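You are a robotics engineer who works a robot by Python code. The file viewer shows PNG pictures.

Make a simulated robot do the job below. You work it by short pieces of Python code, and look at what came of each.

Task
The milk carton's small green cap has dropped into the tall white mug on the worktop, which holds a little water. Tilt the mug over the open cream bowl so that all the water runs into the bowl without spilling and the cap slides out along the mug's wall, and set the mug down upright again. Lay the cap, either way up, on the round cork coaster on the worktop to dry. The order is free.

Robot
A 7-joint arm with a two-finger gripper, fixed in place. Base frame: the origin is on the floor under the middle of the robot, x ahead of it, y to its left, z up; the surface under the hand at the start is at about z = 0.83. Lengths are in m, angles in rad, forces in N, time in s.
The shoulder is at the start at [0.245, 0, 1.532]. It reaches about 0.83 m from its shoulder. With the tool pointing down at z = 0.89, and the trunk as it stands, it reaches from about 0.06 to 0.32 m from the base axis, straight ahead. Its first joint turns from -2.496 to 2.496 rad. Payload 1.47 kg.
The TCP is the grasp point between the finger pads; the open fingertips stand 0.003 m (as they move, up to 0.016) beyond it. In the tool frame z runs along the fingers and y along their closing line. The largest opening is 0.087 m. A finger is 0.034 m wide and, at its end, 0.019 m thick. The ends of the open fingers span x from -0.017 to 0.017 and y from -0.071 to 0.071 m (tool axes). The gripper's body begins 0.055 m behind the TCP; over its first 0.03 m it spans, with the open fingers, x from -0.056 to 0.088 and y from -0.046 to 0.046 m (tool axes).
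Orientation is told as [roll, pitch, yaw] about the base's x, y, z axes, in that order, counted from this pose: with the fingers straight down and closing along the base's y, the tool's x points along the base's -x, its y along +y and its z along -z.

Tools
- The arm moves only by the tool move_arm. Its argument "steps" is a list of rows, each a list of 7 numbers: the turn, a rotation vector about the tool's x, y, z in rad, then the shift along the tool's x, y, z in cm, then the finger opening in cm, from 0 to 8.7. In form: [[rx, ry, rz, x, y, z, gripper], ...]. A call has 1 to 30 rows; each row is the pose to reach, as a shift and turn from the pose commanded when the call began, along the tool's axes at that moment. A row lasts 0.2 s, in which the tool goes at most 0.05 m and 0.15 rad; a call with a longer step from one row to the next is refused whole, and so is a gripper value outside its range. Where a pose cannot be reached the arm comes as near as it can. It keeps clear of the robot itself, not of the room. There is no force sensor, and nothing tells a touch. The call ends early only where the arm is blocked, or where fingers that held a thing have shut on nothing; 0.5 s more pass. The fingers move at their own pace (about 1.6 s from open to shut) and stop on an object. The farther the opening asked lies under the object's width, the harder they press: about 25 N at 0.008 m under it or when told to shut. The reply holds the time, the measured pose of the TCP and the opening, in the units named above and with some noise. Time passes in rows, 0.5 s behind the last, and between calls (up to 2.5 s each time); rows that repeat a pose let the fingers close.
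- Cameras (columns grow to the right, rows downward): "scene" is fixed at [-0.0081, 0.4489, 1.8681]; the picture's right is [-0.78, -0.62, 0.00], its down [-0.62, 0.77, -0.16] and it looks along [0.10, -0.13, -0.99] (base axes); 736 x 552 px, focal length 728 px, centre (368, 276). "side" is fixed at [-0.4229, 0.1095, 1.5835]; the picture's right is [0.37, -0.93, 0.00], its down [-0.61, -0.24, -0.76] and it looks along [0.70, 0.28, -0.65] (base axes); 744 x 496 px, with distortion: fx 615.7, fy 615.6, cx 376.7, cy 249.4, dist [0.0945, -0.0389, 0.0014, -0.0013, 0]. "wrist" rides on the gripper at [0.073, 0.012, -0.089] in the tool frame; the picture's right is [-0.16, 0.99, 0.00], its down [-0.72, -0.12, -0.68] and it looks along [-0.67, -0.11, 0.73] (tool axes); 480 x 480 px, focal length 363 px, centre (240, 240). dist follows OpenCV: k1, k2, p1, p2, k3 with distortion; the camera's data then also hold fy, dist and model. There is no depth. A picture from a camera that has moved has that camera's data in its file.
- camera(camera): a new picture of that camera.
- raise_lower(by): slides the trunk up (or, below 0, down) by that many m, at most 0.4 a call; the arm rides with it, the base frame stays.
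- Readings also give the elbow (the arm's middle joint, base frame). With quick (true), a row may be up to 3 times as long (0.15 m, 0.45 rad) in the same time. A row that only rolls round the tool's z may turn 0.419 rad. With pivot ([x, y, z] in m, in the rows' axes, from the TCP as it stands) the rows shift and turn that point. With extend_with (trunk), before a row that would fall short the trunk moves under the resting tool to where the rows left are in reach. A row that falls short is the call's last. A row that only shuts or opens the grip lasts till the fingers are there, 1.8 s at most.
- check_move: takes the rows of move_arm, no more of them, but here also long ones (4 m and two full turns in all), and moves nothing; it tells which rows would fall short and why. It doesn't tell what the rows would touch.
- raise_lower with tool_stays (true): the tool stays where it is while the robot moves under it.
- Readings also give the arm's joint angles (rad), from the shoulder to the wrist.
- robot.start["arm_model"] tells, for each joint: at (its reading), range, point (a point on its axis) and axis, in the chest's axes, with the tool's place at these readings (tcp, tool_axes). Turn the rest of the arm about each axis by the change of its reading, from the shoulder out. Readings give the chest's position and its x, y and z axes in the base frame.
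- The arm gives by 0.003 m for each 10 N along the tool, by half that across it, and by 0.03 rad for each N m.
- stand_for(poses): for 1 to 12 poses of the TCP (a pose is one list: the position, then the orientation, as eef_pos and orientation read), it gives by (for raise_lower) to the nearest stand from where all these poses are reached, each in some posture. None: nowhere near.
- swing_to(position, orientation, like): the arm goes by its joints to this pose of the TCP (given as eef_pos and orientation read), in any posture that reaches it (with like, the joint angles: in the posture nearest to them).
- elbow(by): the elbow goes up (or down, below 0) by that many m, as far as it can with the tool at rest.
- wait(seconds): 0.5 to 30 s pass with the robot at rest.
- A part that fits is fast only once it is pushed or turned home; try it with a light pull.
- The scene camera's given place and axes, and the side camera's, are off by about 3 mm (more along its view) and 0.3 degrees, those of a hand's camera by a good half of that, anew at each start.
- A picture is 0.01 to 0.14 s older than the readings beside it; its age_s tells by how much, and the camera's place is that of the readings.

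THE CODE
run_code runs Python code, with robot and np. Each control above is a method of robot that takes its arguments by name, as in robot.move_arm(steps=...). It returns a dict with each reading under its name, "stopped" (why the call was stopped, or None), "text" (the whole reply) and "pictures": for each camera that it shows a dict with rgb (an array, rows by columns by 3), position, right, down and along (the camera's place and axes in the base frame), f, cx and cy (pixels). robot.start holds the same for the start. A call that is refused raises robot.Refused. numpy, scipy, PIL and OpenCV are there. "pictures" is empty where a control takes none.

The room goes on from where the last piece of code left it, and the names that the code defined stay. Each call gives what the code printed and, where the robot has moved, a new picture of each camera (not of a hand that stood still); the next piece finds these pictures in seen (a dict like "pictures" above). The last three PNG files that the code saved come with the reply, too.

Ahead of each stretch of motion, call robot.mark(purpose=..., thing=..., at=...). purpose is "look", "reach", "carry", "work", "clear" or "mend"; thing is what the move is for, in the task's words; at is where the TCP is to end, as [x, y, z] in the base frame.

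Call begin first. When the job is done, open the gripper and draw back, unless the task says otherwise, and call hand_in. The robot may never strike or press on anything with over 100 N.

Request:
begin()

```text
The code runs in /workdir/runs/start0.
time: 0.0
eef_pos: [0.079, 0.4229, 1.2311]
orientation: [0.0, 0.0, 0.001]
finger_gap: 0.0867
joint angles: [-1.162, 0.518, -0.527, 0.124, -0.014, -0.686, 2.208]
elbow: [0.1752, 0.2949, 1.416]
trunk travel left (down, up): [-0.822, 0.418]
chest position: [-0.0007, -0.0003, 1.4482]
chest axes: [[1.0, 0.0, 0.0], [0.0, 1.0, 0.0], [0.0, 0.0, 1.0]]
at 0 s; pictures: scene, wrist, side
```

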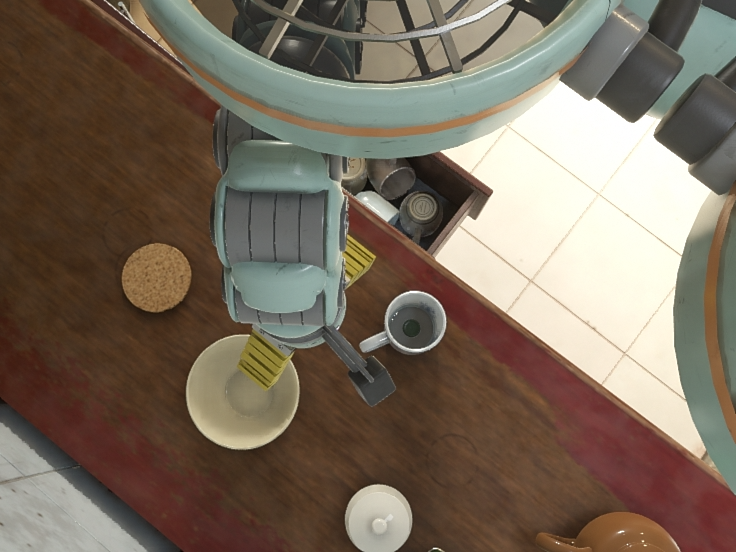

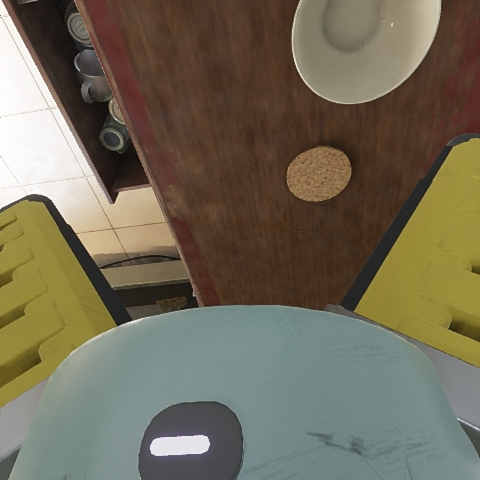

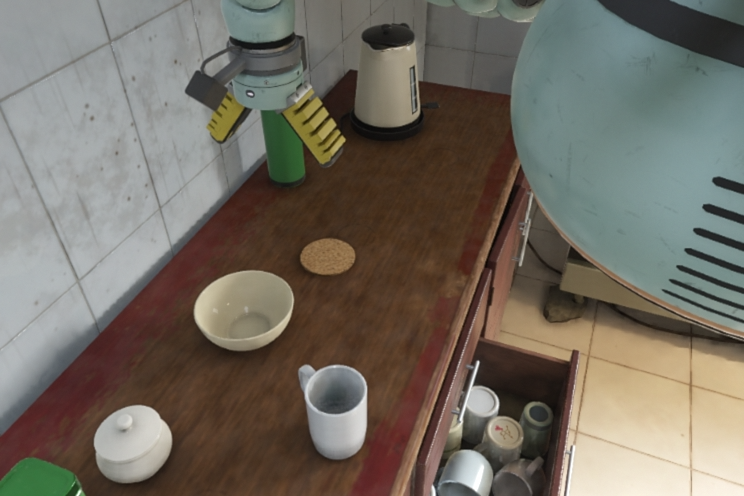

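```python
import numpy as np, cv2, json
from PIL import Image
s=robot.start
for k,v in s.items():
    if k!='pictures': print(k, v)
for k,p in s['pictures'].items():
    print(k, {a:(b if a!='rgb' else b.shape) for a,b in p.items()})
def crop(p,x0,y0,x1,y1,z,name):
    im=Image.fromarray(p['rgb']).crop((x0,y0,x1,y1)).resize(((x1-x0)*z,(y1-y0)*z),Image.BICUBIC); im.save(name)
crop(s['pictures']['scene'],340,270,470,380,8,'a.png')
crop(s['pictures']['side'],280,345,390,475,8,'b.png')
print([m for m in dir(robot) if not m.startswith('_')])
```

```text
stopped None
text time: 0.0
eef_pos: [0.079, 0.4229, 1.2311]
orientation: [0.0, 0.0, 0.001]
finger_gap: 0.0867
joint angles: [-1.162, 0.518, -0.527, 0.124, -0.014, -0.686, 2.208]
elbow: [0.1752, 0.2949, 1.416]
trunk travel left (down, up): [-0.822, 0.418]
chest position: [-0.0007, -0.0003, 1.4482]
chest axes: [[1.0, 0.0, 0.0], [0.0, 1.0, 0.0], [0.0, 0.0, 1.0]]
time 0.0
eef_pos [0.079, 0.4229, 1.2311]
orientation [0.0, 0.0, 0.001]
finger_gap 0.0867
joint angles [-1.162, 0.518, -0.527, 0.124, -0.014, -0.686, 2.208]
elbow [0.1752, 0.2949, 1.416]
trunk travel left (down, up) [-0.822, 0.418]
chest position [-0.0007, -0.0003, 1.4482]
chest axes [[1.0, 0.0, 0.0], [0.0, 1.0, 0.0], [0.0, 0.0, 1.0]]
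arm_model {'at': [-1.16256, 0.51871, -0.52639, 0.12409, -0.01466, -0.68661, 2.20854], 'range': [[-2.46091, 2.46091], [-0.41888, 0.64577], [-0.62832, 0.62832], [-0.29671, 0.64577], [-2.86234, 2.86234], [-0.68068, 0.68068], [-3.00197, 3.00197]], 'point': [[0.245, 0.0, 0.085], [0.2703, 0.0585, -0.0647], [0.2834, 0.1482, -0.066], [0.1737, 0.2949, -0.0329], [0.1491, 0.3282, -0.0108], [0.0786, 0.4233, -0.0337], [0.0786, 0.4233, -0.0937]], 'axis': [[0.0, 0.0, -1.0], [2.7535, -1.191, 0.0], [-0.0117, -0.027, -1.9998], [3.1975, 2.4027, -0.0512], [-0.5255, 0.7093, 0.4698], [2.4107, 1.7857, 0.0004], [0.0002, 0.0, -1.0]], 'slides': [False, False, False, False, False, False, False], 'tcp': [0.0787, 0.4233, -0.2161], 'tool_axes': [[-1.0, 0.0002, -0.0002], [0.0002, 1.0, 0.0], [0.0002, 0.0, -1.0]]}
scene {'position': array([-0.0081,  0.4489,  1.8681]), 'right': array([-0.7807, -0.6249,  0.    ]), 'down': array([-0.6164,  0.7701, -0.164 ]), 'along': array([ 0.1025, -0.128 , -0.9865]), 'f': 727.8, 'cx': 368.0, 'cy': 276.0, 'age_s': 0.081, 'rgb': (552, 736, 3)}
wrist {'position': array([0.0058, 0.433 , 1.3197]), 'right': array([0.1574, 0.9875, 0.0012]), 'down': array([ 0.7233, -0.116 ,  0.6808]), 'along': array([ 0.6724, -0.1062, -0.7326]), 'f': 363.4, 'cx': 240.0, 'cy': 240.0, 'age_s': 0.03, 'rgb': (480, 480, 3)}
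side {'position': array([-0.4229,  0.1095,  1.5835]), 'right': array([ 0.3681, -0.9298,  0.    ]), 'down': array([-0.6088, -0.241 , -0.7558]), 'along': array([ 0.7027,  0.2782, -0.6548]), 'f': 615.7, 'cx': 376.7, 'cy': 249.4, 'fy': 615.6, 'dist': array([ 0.0945, -0.0389,  0.0014, -0.0013,  0.    ]), 'model': 'radial', 'age_s': 0.07, 'rgb': (496, 744, 3)}
['Refused', 'start']
at 0 s; pictures: a.png, b.png
```

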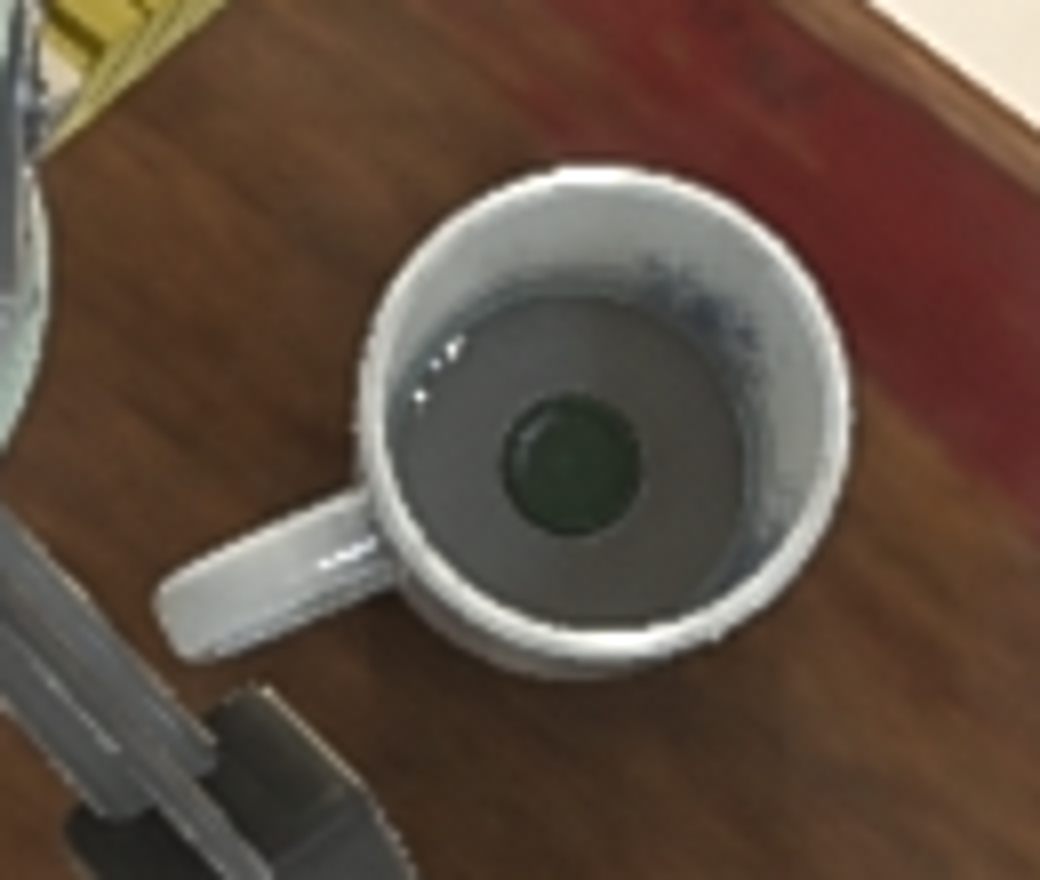

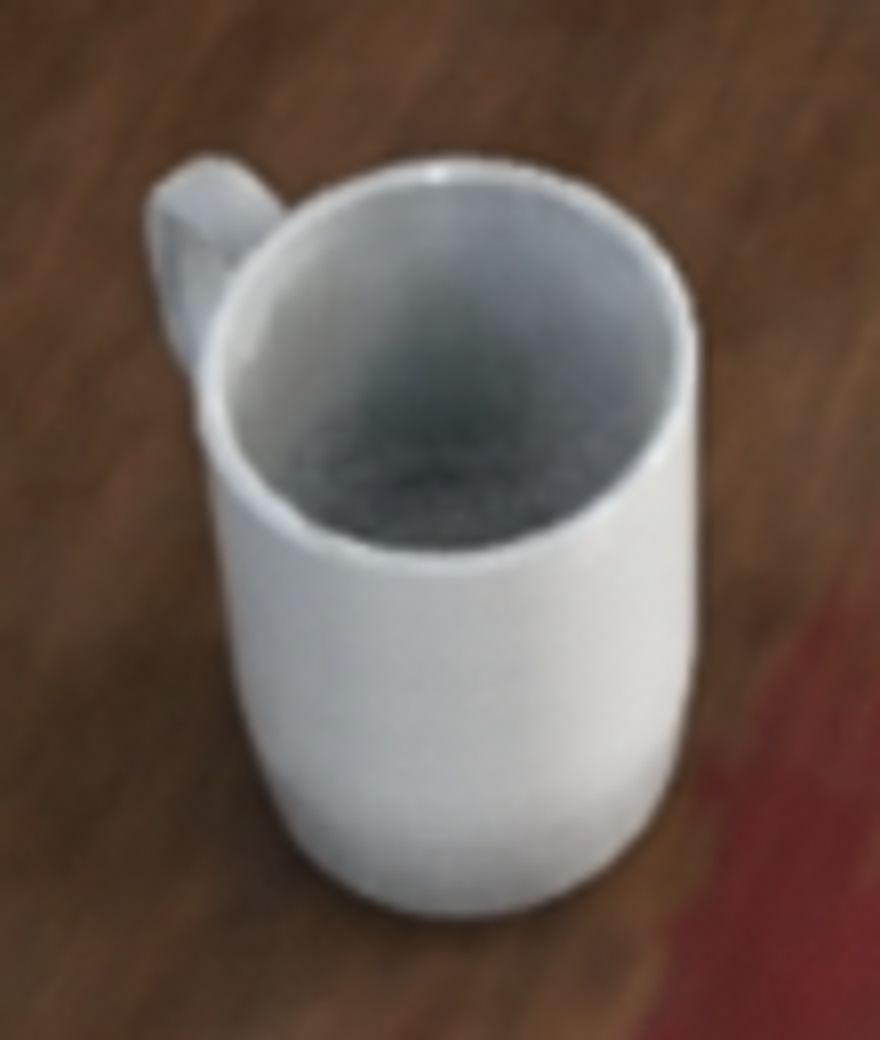

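```python
P0=s['pictures']
def proj(p,X):
    X=np.atleast_2d(X)-p['position']
    x=X@p['right'];y=X@p['down'];z=X@p['along']
    x=x/z;y=y/z
    if 'dist' in p:
        k1,k2,p1,p2,k3=p['dist'];r2=x*x+y*y
        f=1+k1*r2+k2*r2**2+k3*r2**3
        x,y=x*f+2*p1*x*y+p2*(r2+2*x*x), y*f+p1*(r2+2*y*y)+2*p2*x*y
    return np.c_[p['cx']+p['f']*x,p['cy']+p.get('fy',p['f'])*y]
def ray(p,u,v):
    if 'dist' in p:
        K=np.array([[p['f'],0,p['cx']],[0,p['fy'],p['cy']],[0,0,1]])
        x,y=cv2.undistortPoints(np.array([[[u,v]]],float),K,np.array(p['dist']))[0,0]
    else: x=(u-p['cx'])/p['f'];y=(v-p['cy'])/p['f']
    d=x*p['right']+y*p['down']+p['along'];return d/np.linalg.norm(d)
def onz(p,u,v,z):
    d=ray(p,u,v);return p['position']+d*(z-p['position'][2])/d[2]
def tri(obs):
    A=np.zeros((3,3));b=np.zeros(3)
    for p,u,v in obs:
        d=ray(p,u,v);M=np.eye(3)-np.outer(d,d);A+=M;b+=M@p['position']
    X=np.linalg.solve(A,b);return X,[ (proj(p,X)[0]-[u,v]).round(1) for p,u,v in obs]
crop(P0['scene'],105,225,315,465,4,'a.png')
crop(P0['side'],180,225,370,365,6,'b.png')
crop(P0['wrist'],270,0,460,220,5,'c.png')
print(tri([(P0['scene'],156.5,277.5),(P0['side'],327.5,256),(P0['wrist'],319,174)]))
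print(tri([(P0['scene'],415.5,321),(P0['side'],336,390.5)]))
print(tri([(P0['scene'],243,392),(P0['side'],244,304)]))
```

```text
(array([0.3369907 , 0.50754625, 0.82801965]), [array([0.1, 0.6]), array([0.3, 0.1]), array([0.1, 0.4])])
(array([0.0045785 , 0.3346692 , 0.92869485]), [array([-0., -0.]), array([-0.,  0.])])
(array([0.12532026, 0.54769568, 0.8901486 ]), [array([-0. ,  0.2]), array([ 0.2, -0. ])])
at 0 s; pictures: a.png, b.png, c.png
```

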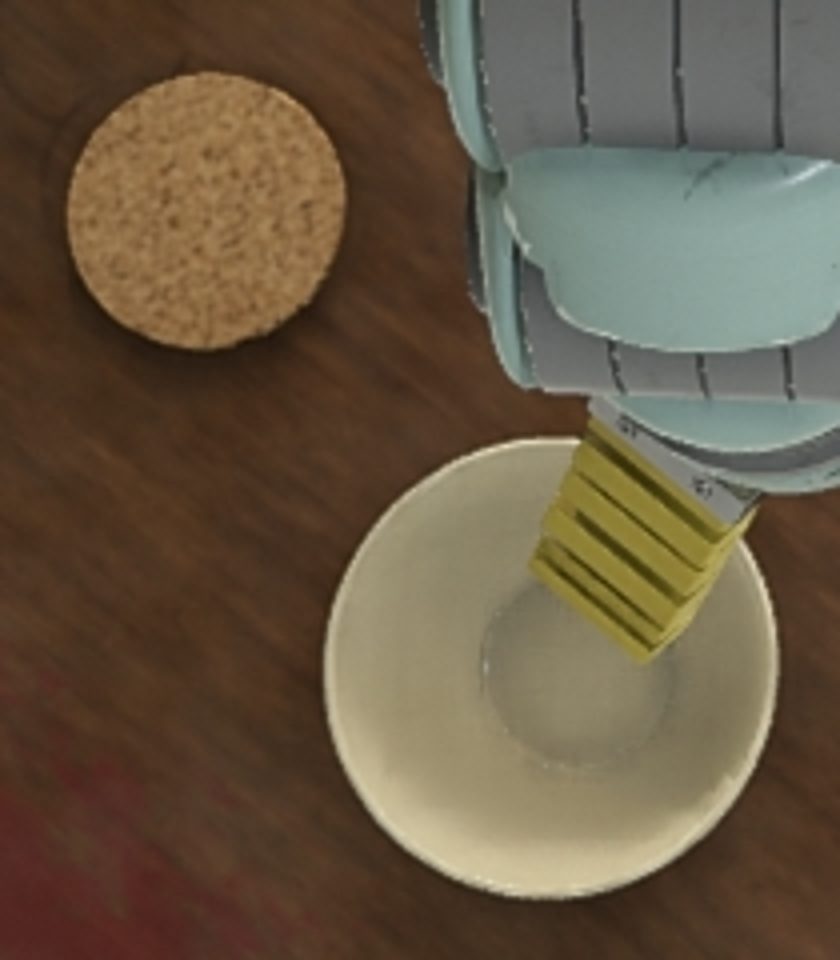

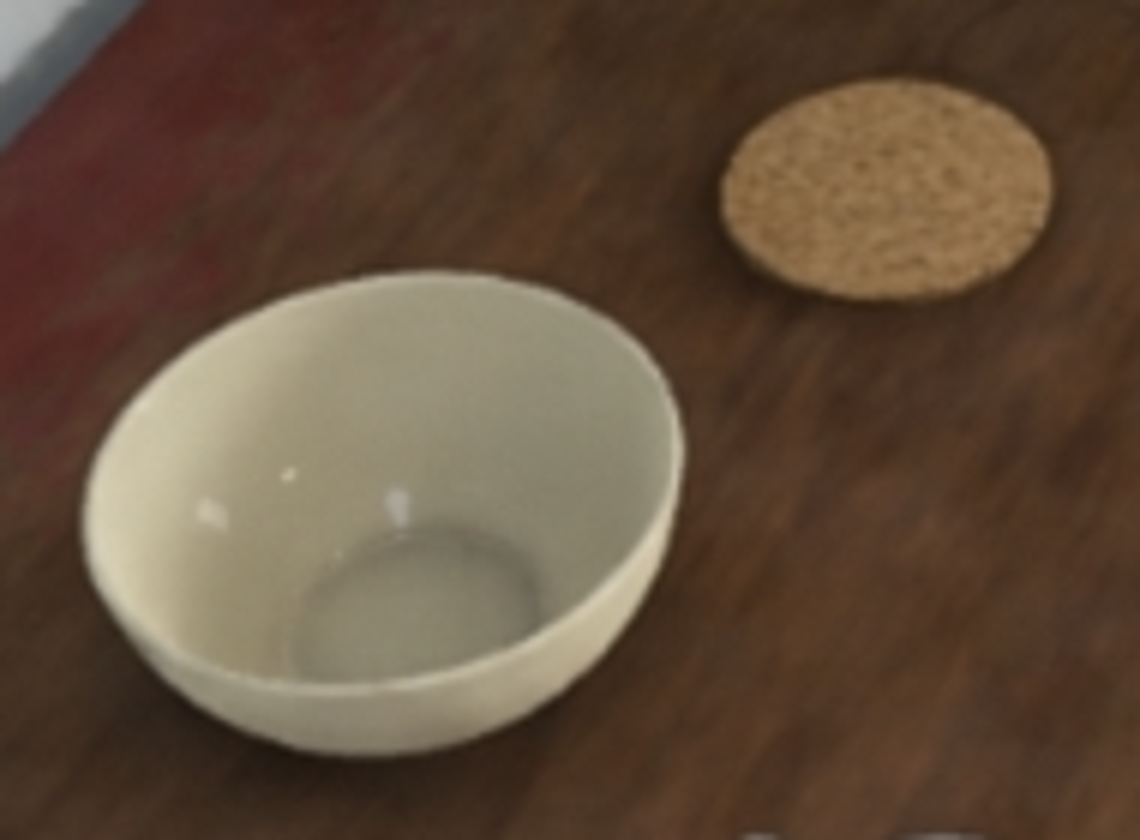

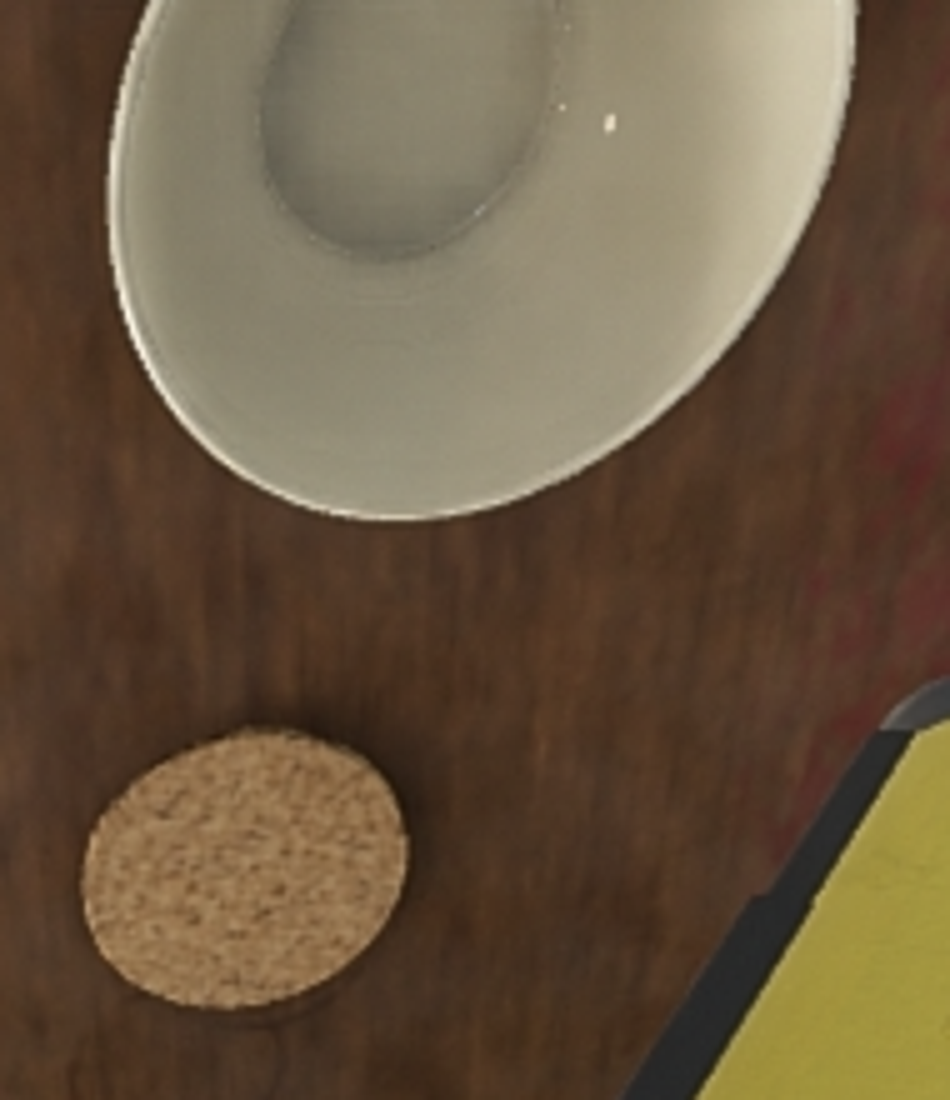

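```python
from scipy.optimize import least_squares
from scipy.ndimage import map_coordinates, gaussian_filter
def circ(c,n=90):
    a=np.linspace(0,2*np.pi,n,endpoint=False)
    return np.c_[c[0]+c[3]*np.cos(a),c[1]+c[3]*np.sin(a),np.full(n,c[2])]
def fitpts(obs,c0,fixz=None):
    def res(c):
        if fixz is not None: c=[c[0],c[1],fixz,c[3]]
        r=[]
        for p,pts in obs:
            for u,v in pts:
                X=onz(p,u,v,c[2]); r.append(np.hypot(X[0]-c[0],X[1]-c[1])-c[3])
        return np.array(r)*1000
    o=least_squares(res,c0);return o.x.round(4),o.fun.round(1)
def Z(pts,x0,y0,z): return [(x0+u/z,y0+v/z) for u,v in pts]
# note: continuous coords, pixel-edge convention
mug_sc=Z([(600,167),(850,410),(357,420),(610,657),(780,237),(430,237),(782,580),(430,585)],340,270,8)
mug_sd=Z([(450,157),(697,345),(198,395),(445,574),(290,208),(620,215),(270,515),(620,505)],280,345,8)
print('mug rim',fitpts([(P0['scene'],mug_sc),(P0['side'],mug_sd)],[0,.33,.93,.04]))
bw_sc=Z([(324,665),(550,437),(779,665),(555,899),(392,500),(390,830),(715,830)],105,225,4)
bw_sd=Z([(84,520),(430,269),(685,455),(330,696),(200,345),(600,315),(560,628),(150,635)],180,225,6)
bw_w=Z([(108,190),(400,521),(858,20),(150,0),(700,385),(200,450),(800,240)],270,0,5)
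print('bowl rim',fitpts([(P0['scene'],bw_sc),(P0['side'],bw_sd),(P0['wrist'],bw_w)],[.12,.55,.89,.075]))
print('bowl rim',fitpts([(P0['scene'],bw_sc),(P0['side'],bw_sd)],[.12,.55,.89,.075]))
bb_sc=Z([(482,670),(578,768),(675,680),(510,740),(510,605)],105,225,4)
bb_sd=Z([(293,640),(440,528),(542,610),(340,558),(510,550)],180,225,6)
bb_w=Z([(260,120),(380,262),(555,30),(480,212),(295,0),(300,225)],270,0,5)
print('bowl bottom',fitpts([(P0['scene'],bb_sc),(P0['side'],bb_sd),(P0['wrist'],bb_w)],[.12,.55,.84,.035]))
co_sc=Z([(68,212),(208,72),(346,208),(205,350),(108,112),(305,112),(305,310),(108,310)],105,225,4)
co_sd=Z([(721,195),(895,79),(1053,185),(880,299)],180,225,6)
co_w=Z([(83,880),(265,731),(408,855),(230,1008)],270,0,5)
print('coaster',fitpts([(P0['scene'],co_sc),(P0['side'],co_sd),(P0['wrist'],co_w)],[.33,.5,.83,.05]))
cap_sc=Z([(502,465),(641,465),(571,394),(571,536)],340,270,8)
for z in (.83,.84,.85,.86): print('cap',fitpts([(P0['scene'],cap_sc)],[0,.33,z,.013],fixz=z))
for z in (.90,.91,.92): print('handle',onz(P0['scene'],340+155/8,270+600/8,z),onz(P0['scene'],340+195/8,270+662/8,z))
print('mug foot',[onz(P0['side'],280+455/8,345+917/8,z) for z in (.82,.825,.83)])
print('sugar',tri([(P0['scene'],379,526),(P0['side'],124.5,421)]))
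print('edge',[onz(P0['scene'],u,v,.823).round(3) for u,v in [(440,268),(700,465),(170,55)]], [onz(P0['side'],u,v,.823).round(3) for u,v in [(400,490),(490,245)]])
print('wall',[onz(P0['scene'],u,v,.823).round(3) for u,v in [(0,400),(160,552)]], [onz(P0['side'],u,v,.823).round(3) for u,v in [(0,437),(200,228)]])
```

```text
mug rim (array([0.0045, 0.335 , 0.9305, 0.0397]), array([-0.3,  0.1,  0.2,  0.3,  0.5, -0.2, -0.1,  0.4,  0.1,  0.5, -0.3,
        0.2,  0.3, -0.8, -0.9,  0. ]))
bowl rim (array([0.1261, 0.5464, 0.8916, 0.0757]), array([-0.2, -0.4, -0.5,  0.2,  1.5, -1.2,  1.2,  0.4,  0.3, -0.3,  0.4,
       -1.5, -1.4, -1.2, -1. ,  0.1, -0.1,  0.8,  0.8,  1. ,  0.9,  0.2]))
bowl rim (array([0.1261, 0.5464, 0.8914, 0.0755]), array([ 0. , -0.1, -0.3,  0.4,  1.8, -1. ,  1.4,  0.6,  0.7, -0. ,  0.5,
       -1.2, -1.1, -1.1, -0.8]))
bowl bottom (array([0.1256, 0.5467, 0.8331, 0.0341]), array([ 0.6,  0.7, -0.6,  0.7, -0.6, -1.4,  0.5, -1.3,  0.2, -0.6,  0.2,
        1.4, -0.5, -1. ,  1.4,  0.1]))
coaster (array([0.3374, 0.5069, 0.829 , 0.0509]), array([-0.9,  0. , -0.3,  0.1,  1.1, -1.2,  1.3, -1.3,  0.6, -0.4, -0.4,
        0.8, -0.1, -0.7,  0. ,  1.5]))
cap (array([0.0041, 0.3343, 0.8365, 0.0126]), array([-0.1, -0.1,  0.1,  0.1]))
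cap (array([0.004 , 0.3354, 0.84  , 0.0124]), array([-0.1, -0.1,  0.1,  0.1]))
cap (array([0.0039, 0.3365, 0.8444, 0.0123]), array([-0.1, -0.1,  0.1,  0.1]))
cap (array([0.0038, 0.3377, 0.8601, 0.0122]), array([-0.1, -0.1,  0.1,  0.1]))
handle [0.04340713 0.40292795 0.9       ] [0.03181447 0.40677635 0.9       ]
handle [0.04287509 0.40340282 0.91      ] [0.03140217 0.40721147 0.91      ]
handle [0.04234304 0.40387769 0.92      ] [0.03098988 0.40764658 0.92      ]
mug foot [array([-0.02526487,  0.32450057,  0.82      ]), array([-0.0278689 ,  0.32309258,  0.825     ]), array([-0.03047293,  0.32168458,  0.83      ])]
sugar (array([-0.1191603 ,  0.56550955,  0.91230819]), [array([-0. ,  0.1]), array([ 0.1, -0. ])])
edge [array([0.026, 0.238, 0.823]), array([-0.428,  0.233,  0.823]), array([0.552, 0.235, 0.823])] [array([-0.035,  0.231,  0.823]), array([0.484, 0.237, 0.823])]
wall [array([0.396, 0.778, 0.823]), array([0.083, 0.79 , 0.823])] [array([-0.157,  0.765,  0.823]), array([0.326, 0.776, 0.823])]
at 0 s; pictures: none, as the robot has not moved
```

```python
crop(P0['side'],175,10,365,185,6,'a.png')
# average several frames for less grain
def avg(cam,n=6):
    ims=[robot.camera(camera=cam)['pictures'][cam] for _ in range(n)]
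    p=dict(ims[-1]);p['rgb']=np.mean([i['rgb'].astype(float) for i in ims],0).round().astype(np.uint8);return p
Image.fromarray(P0['wrist']['rgb']).resize((960,960),Image.BICUBIC).save('b.png')
Image.fromarray(P0['side']['rgb']).resize((1488,992),Image.BICUBIC).save('c.png')
```

```text
at 0 s; pictures: a.png, b.png, c.png
```

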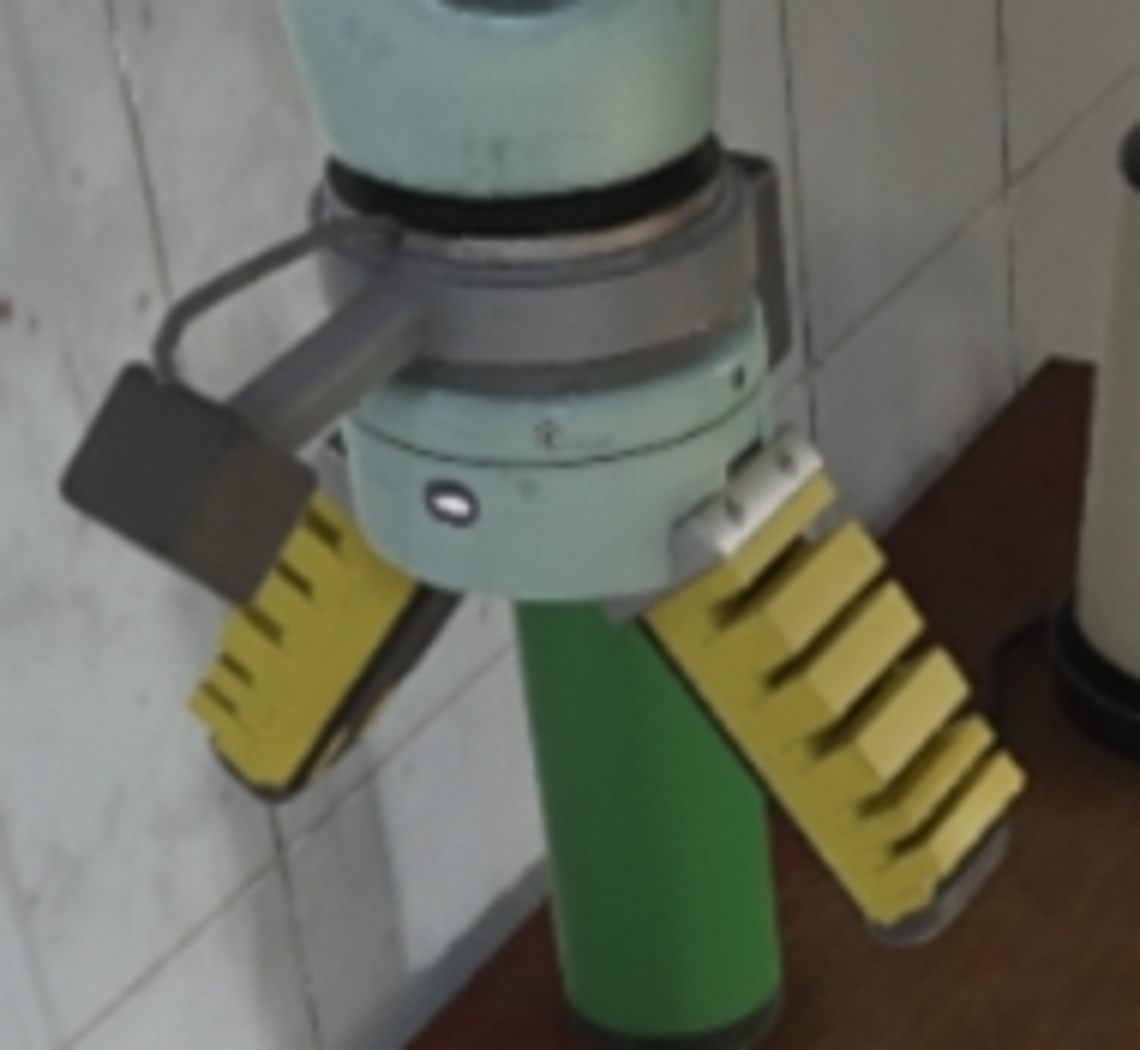

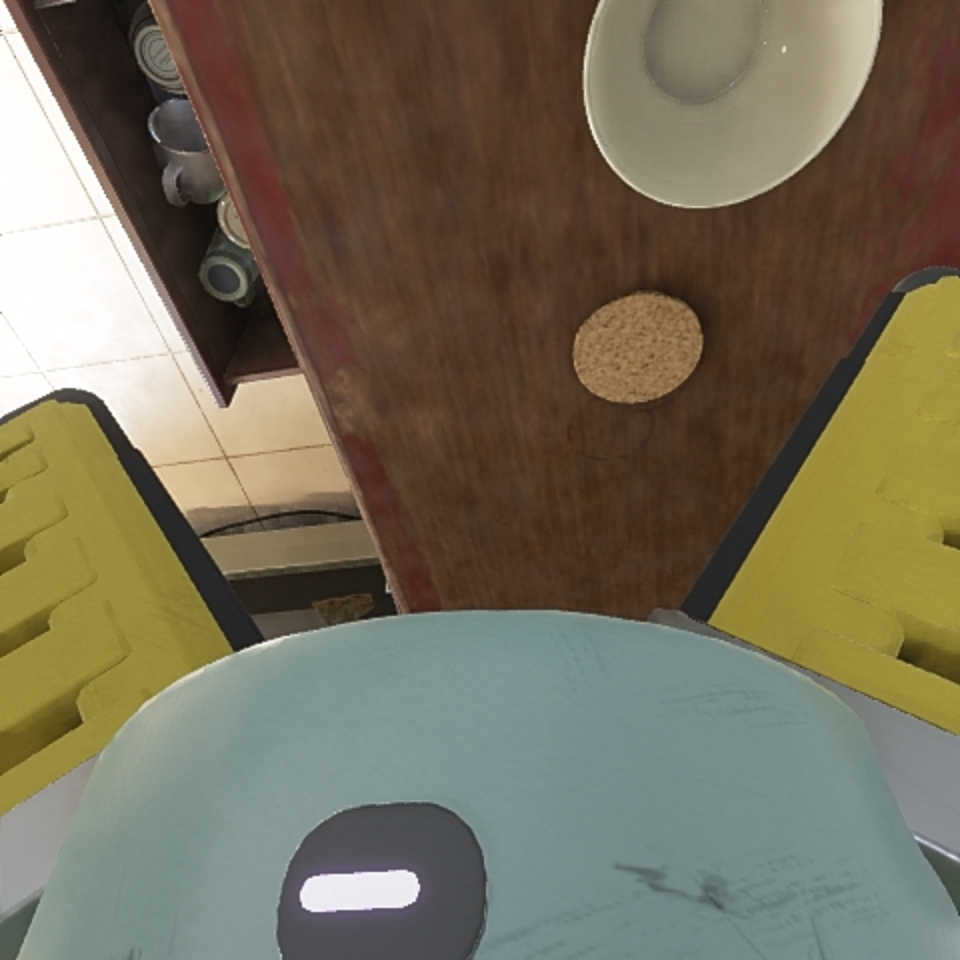

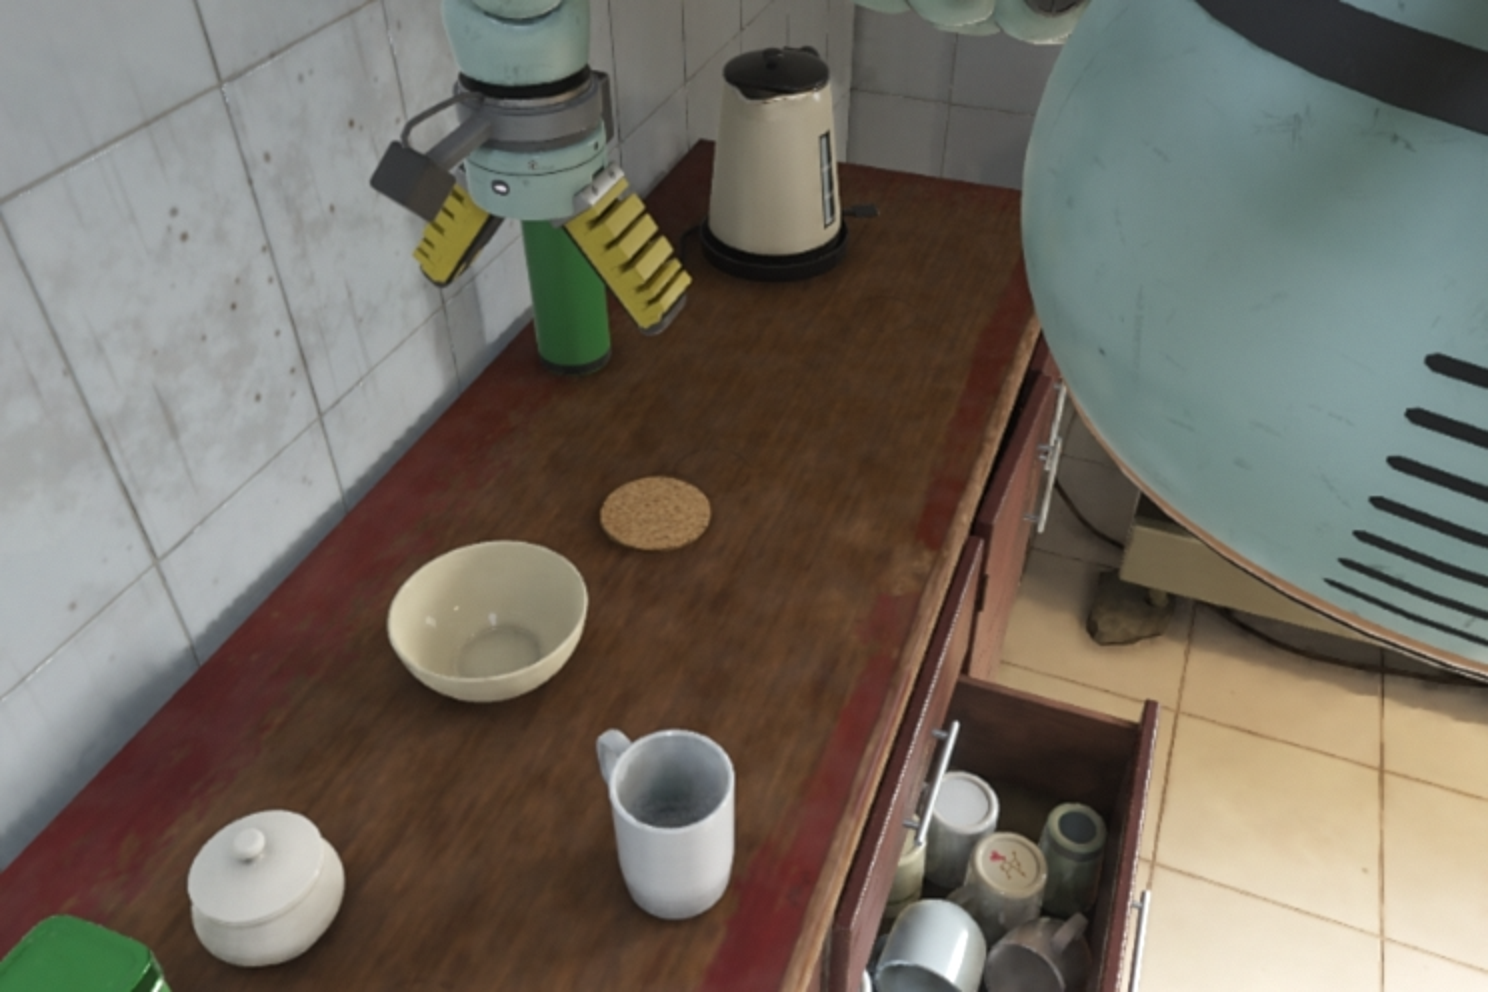

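```python
from scipy.spatial.transform import Rotation as Rot
np.set_printoptions(precision=4,suppress=True,linewidth=160)
R0=np.diag([-1.,1,-1])
def Rof(o): return Rot.from_euler('xyz',o).as_matrix()@R0
def oof(R): return Rot.from_matrix(R@R0.T).as_euler('xyz')
def onplane(p,u,v,X0,n):
    d=ray(p,u,v);return p['position']+d*((np.array(X0)-p['position'])@n)/(d@n)
Rt=Rof(s['orientation']);pt=np.array(s['eef_pos'])
for u,v in [(940,267),(893,290),(848,356),(841,360),(682,608),(60,388),(100,397),(131,446),(138,450),(262,637)]:
    X=onplane(P0['wrist'],u/2,v/2,pt+Rt[:,0]*.017,Rt[:,0]);print((u,v),Rt.T@(X-pt))
A={c:avg(c,8) for c in ('scene','side')}
crop(A['scene'],352,318,402,364,20,'a.png');crop(A['side'],290,355,335,410,18,'b.png')
MC=np.array([.0045,.335])
for z in (.905,.915):
    print(z,[onz(P0['scene'],340+u/8,270+v/8,z)[:2]-MC for u,v in [(362,487),(160,580),(400,580),(205,662)]])
ha=np.radians(65);h=np.array([np.cos(ha),np.sin(ha),0]);n=np.array([-h[1],h[0],0])
for u,v in [(147,215),(165,320),(197,385),(165,200),(225,262)]:
    X=onplane(P0['side'],280+u/8,345+v/8,np.r_[MC,0]+n*.007,n);print('near',(u,v),(X-np.r_[MC,0])@h,X[2])
for u,v in [(210,157),(250,172),(283,208)]:
    X=onplane(P0['side'],280+u/8,345+v/8,np.r_[MC,0]-n*.007,n);print('far',(u,v),(X-np.r_[MC,0])@h,X[2])
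def Rgrasp(ha,al,camout):
    h=np.array([np.cos(ha),np.sin(ha),0]);up=np.array([0,0,1.])
    z=-np.sin(al)*h-np.cos(al)*up;x=(np.cos(al)*h-np.sin(al)*up)*(1 if camout else -1)
    return np.c_[x,np.cross(z,x),z]
for co in (0,1):
  for al in (0,10,20,30,40,50):
    R=Rgrasp(ha,np.radians(al),co);p=np.r_[MC,.895]+h*.066
    print(co,al,robot.stand_for(poses=[list(p)+list(oof(R))])['text'][:200])
```

```text
(940, 267) [0.017  0.0655 0.0048]
(893, 290) [0.017  0.0577 0.0006]
(848, 356) [ 0.017   0.0471 -0.0128]
(841, 360) [ 0.017   0.046  -0.0135]
(682, 608) [ 0.017   0.02   -0.0478]
(60, 388) [ 0.017  -0.0659  0.0055]
(100, 397) [ 0.017  -0.0574  0.0013]
(131, 446) [ 0.017  -0.0473 -0.0122]
(138, 450) [ 0.017  -0.0459 -0.0133]
(262, 637) [ 0.017  -0.0206 -0.0464]
0.905 [array([0.0236, 0.0322]), array([0.0401, 0.0651]), array([0.0091, 0.0403]), array([0.0258, 0.071 ])]
0.915 [array([0.0232, 0.033 ]), array([0.0395, 0.0656]), array([0.0089, 0.0411]), array([0.0254, 0.0714])]
near (147, 215) 0.0713242913784711 0.9062905028213795
near (165, 320) 0.06980343429116907 0.878876019283909
near (197, 385) 0.062163978572238286 0.8679959676583766
near (165, 200) 0.0651649967501764 0.9160035739546389
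near (225, 262) 0.04922058348134755 0.9144206994536955
far (210, 157) 0.07155112033573928 0.9093673343189287
far (250, 172) 0.059957752267311225 0.9159196778021695
far (283, 208) 0.05128675953308298 0.9143228550650149
0 0 by: -0.2
0 10 by: -0.3
0 20 by: -0.3
0 30 by: None
0 40 by: None
0 50 by: None
1 0 by: -0.2
1 10 by: None
1 20 by: -0.3
1 30 by: None
1 40 by: None
1 50 by: None
at 0 s; pictures: scene, wrist, side, a.png, b.png
```

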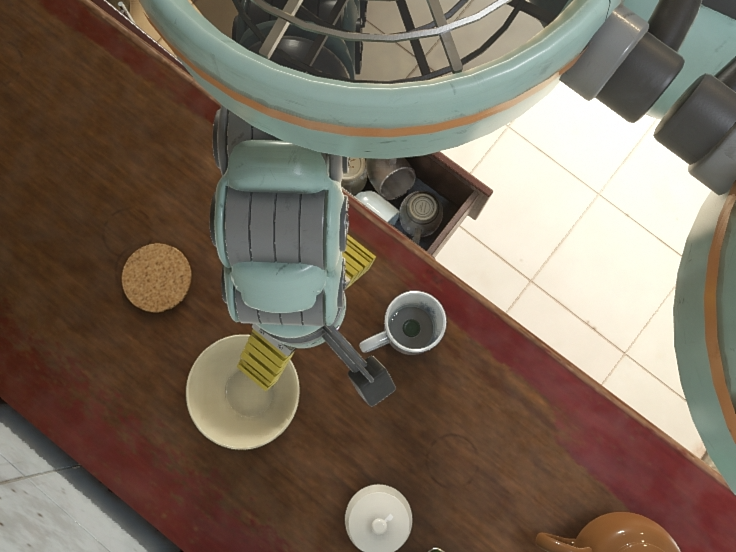

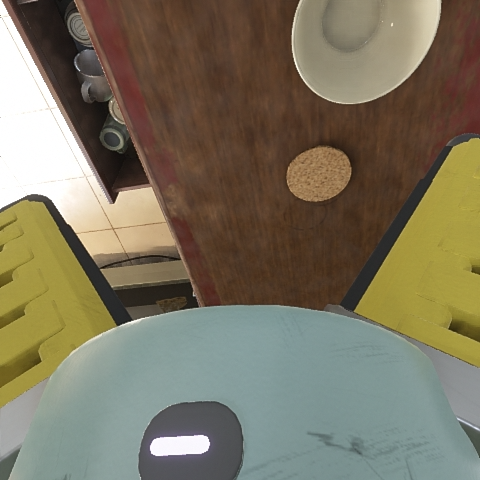

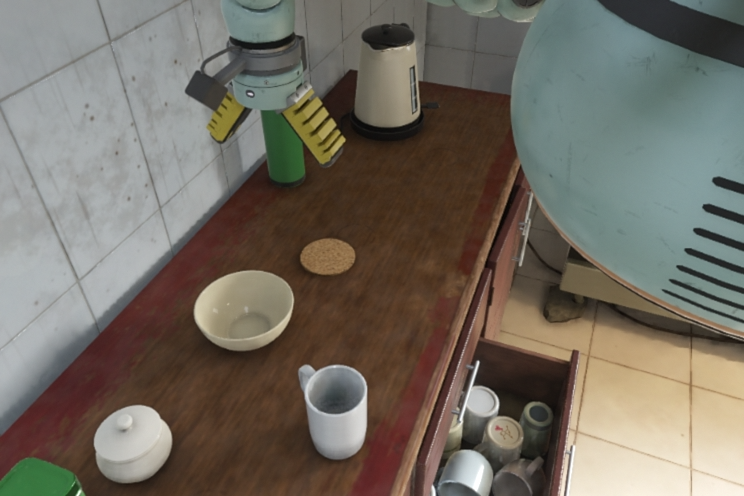

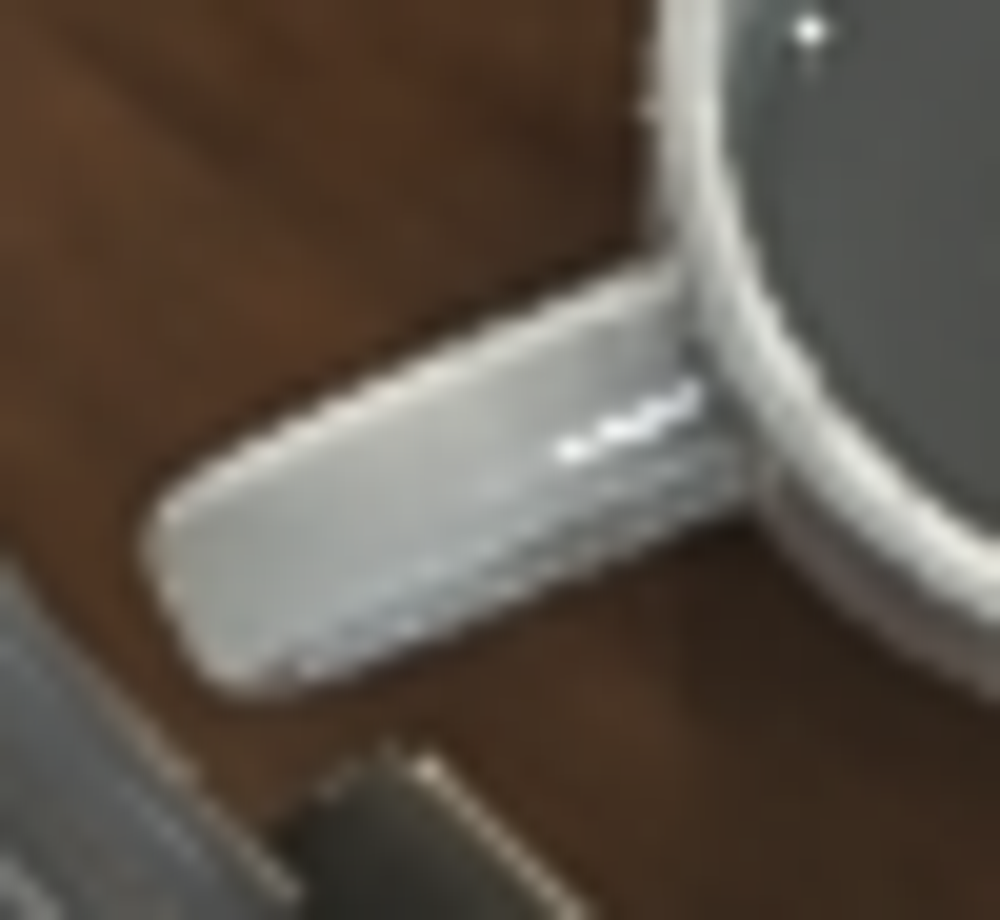

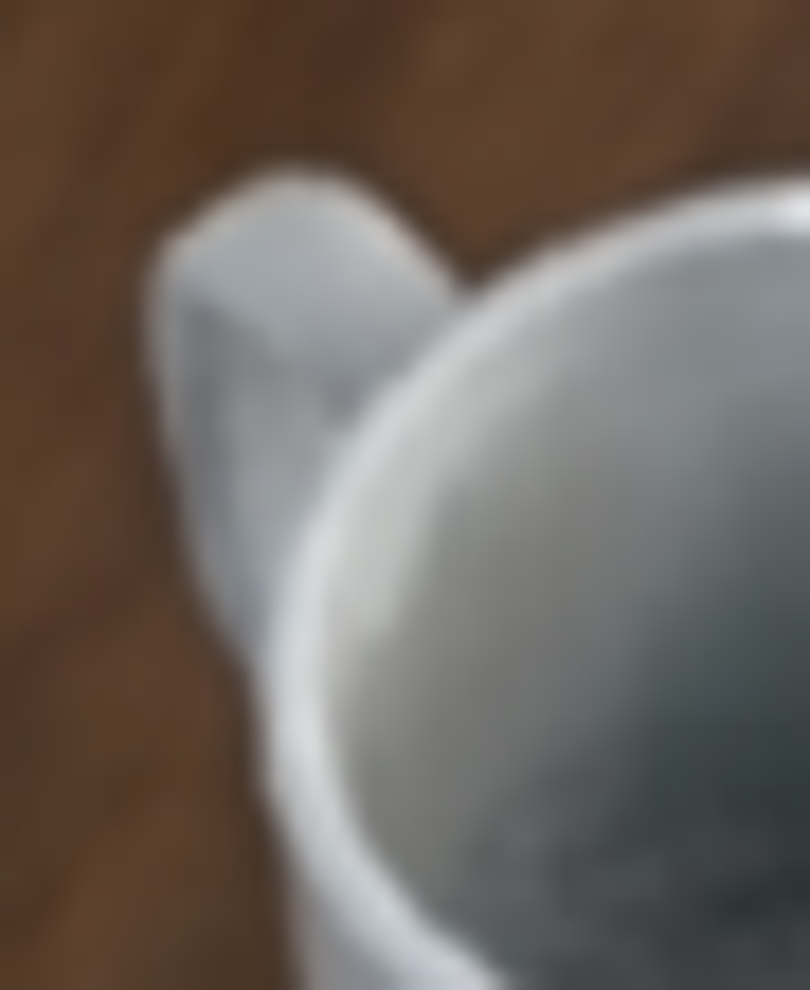

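```python
AM=s['arm_model'];q0=np.array(AM['at']);RG=np.array(AM['range']);PT=np.array(AM['point']);AX=np.array(AM['axis']);MUL=np.linalg.norm(AX,axis=1)
def rv(v): return cv2.Rodrigues(np.asarray(v,float))[0]
def fk(q,cz=1.4482):
    R=np.eye(3);t=np.array([0,0,cz]);pts=[]
    for i in range(7):
        pts.append(R@PT[i]+t);Ri=rv(AX[i]*(q[i]-q0[i]))
        t=t+R@(PT[i]-Ri@PT[i]);R=R@Ri
    return R@np.array(AM['tcp'])+t,R@np.array(AM['tool_axes']).T,np.array(pts)
def ik(p,R,cz,qi,w=1e-3):
    qi=np.clip(qi,RG[:,0]+1e-4,RG[:,1]-1e-4)
    def f(q):
        a,B,_=fk(q,cz);return np.r_[a-p,.2*Rot.from_matrix(B@R.T).as_rotvec(),w*(q-qi)*MUL]
    o=least_squares(f,qi,bounds=(RG[:,0],RG[:,1]),max_nfev=60);return o.x,np.linalg.norm(o.fun[:6])
print(fk(np.zeros(7))[2],fk(np.zeros(7))[0])
ha=np.radians(64);h=np.array([np.cos(ha),np.sin(ha),0])
BC=np.array([.126,.5465]);CC=np.array([.3374,.507])
for by in (-.1,-.15,-.2,-.25,-.3):
  for al in (0,10,15,20):
    q,e=ik(np.r_[MC,.90]+h*.062,Rgrasp(ha,np.radians(al),0),1.4482+by,q0)
    print(by,al,round(e,4),np.degrees(q*MUL).round(),fk(q,1.4482+by)[2][3])
for al in (10,15,20,25,30):
    a=np.arctan2(-BC[1],.245-BC[0])
    print('cap',al,robot.stand_for(poses=[list(np.r_[BC,.85])+list(oof(Rgrasp(a,np.radians(al),0)))])['text'][:200])
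for al in (0,10,20,30):
    a=np.arctan2(-CC[1],.245-CC[0])
    print('coaster',al,robot.stand_for(poses=[list(np.r_[CC,.85])+list(oof(Rgrasp(a,np.radians(al),0)))])['text'][:200])
```

```text
[[0.245  0.     1.5332]
 [0.3087 0.     1.3835]
 [0.3087 0.0236 1.296 ]
 [0.3431 0.0236 1.113 ]
 [0.3432 0.0235 1.0661]
 [0.2674 0.0236 0.9724]
 [0.2674 0.0236 0.9124]] [0.2674 0.0235 0.79  ]
-0.1 0 0.0001 [-100.   54.  -23.   32.  -13.  -88.   56.] [0.1002 0.2703 1.1623]
-0.1 10 0.0116 [-106.   55.   -8.   36.    3.  -95.   49.] [0.1147 0.2785 1.1576]
-0.1 15 0.0194 [-104.   55.   -8.   35.    6.  -97.   48.] [0.1242 0.2827 1.1575]
-0.1 20 0.0276 [-102.   55.   -7.   35.   10.  -99.   46.] [0.1333 0.2862 1.1571]
-0.15 0 0.0 [-84.  61. -47.  19. -21. -88.  64.] [0.1168 0.2815 1.1623]
-0.15 10 0.0 [ -93.   61.  -27.   32.   -5. -101.   54.] [0.1203 0.292  1.1413]
-0.15 15 0.004 [-104.   61.   -8.   35.    7. -106.   49.] [0.1206 0.2945 1.1346]
-0.15 20 0.0123 [-103.   61.   -7.   35.   11. -108.   48.] [0.1302 0.2979 1.1336]
-0.2 0 0.0 [-77.  69. -58.  15. -18. -93.  68.] [0.1283 0.283  1.1502]
-0.2 10 0.0 [ -82.   68.  -45.   26.   -7. -104.   59.] [0.1343 0.297  1.1321]
-0.2 15 0.0 [ -87.   67.  -34.   31.   -0. -110.   56.] [0.1344 0.3036 1.1213]
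-0.2 20 0.0009 [-102.   67.   -8.   35.   12. -116.   50.] [0.1285 0.3075 1.1124]
-0.25 0 0.0 [ -72.   77.  -64.   16.  -11. -101.   70.] [0.137  0.2806 1.1308]
-0.25 10 0.0 [ -77.   75.  -52.   25.   -3. -110.   63.] [0.1433 0.2976 1.1146]
-0.25 15 0.0 [ -81.   74.  -43.   29.    2. -115.   60.] [0.1444 0.3057 1.1052]
-0.25 20 0.0 [ -88.   75.  -30.   28.   10. -117.   57.] [0.1438 0.3154 1.1047]
-0.3 0 0.0 [ -70.   86.  -66.   22.   -4. -110.   71.] [0.1431 0.2785 1.1056]
-0.3 10 0.0 [ -75.   83.  -54.   27.    4. -117.   66.] [0.149  0.2983 1.0945]
-0.3 15 0.0 [ -80.   85.  -43.   23.   11. -117.   63.] [0.1504 0.3088 1.0983]
-0.3 20 0.0 [ -87.   87.  -29.   18.   16. -117.   58.] [0.1476 0.3176 1.1034]
cap 10 by: None
cap 15 by: None
cap 20 by: None
cap 25 by: -0.4
cap 30 by: -0.3
coaster 0 by: None
coaster 10 by: -0.4
coaster 20 by: -0.3
coaster 30 by: -0.3
at 0 s; pictures: scene, wrist, side
```

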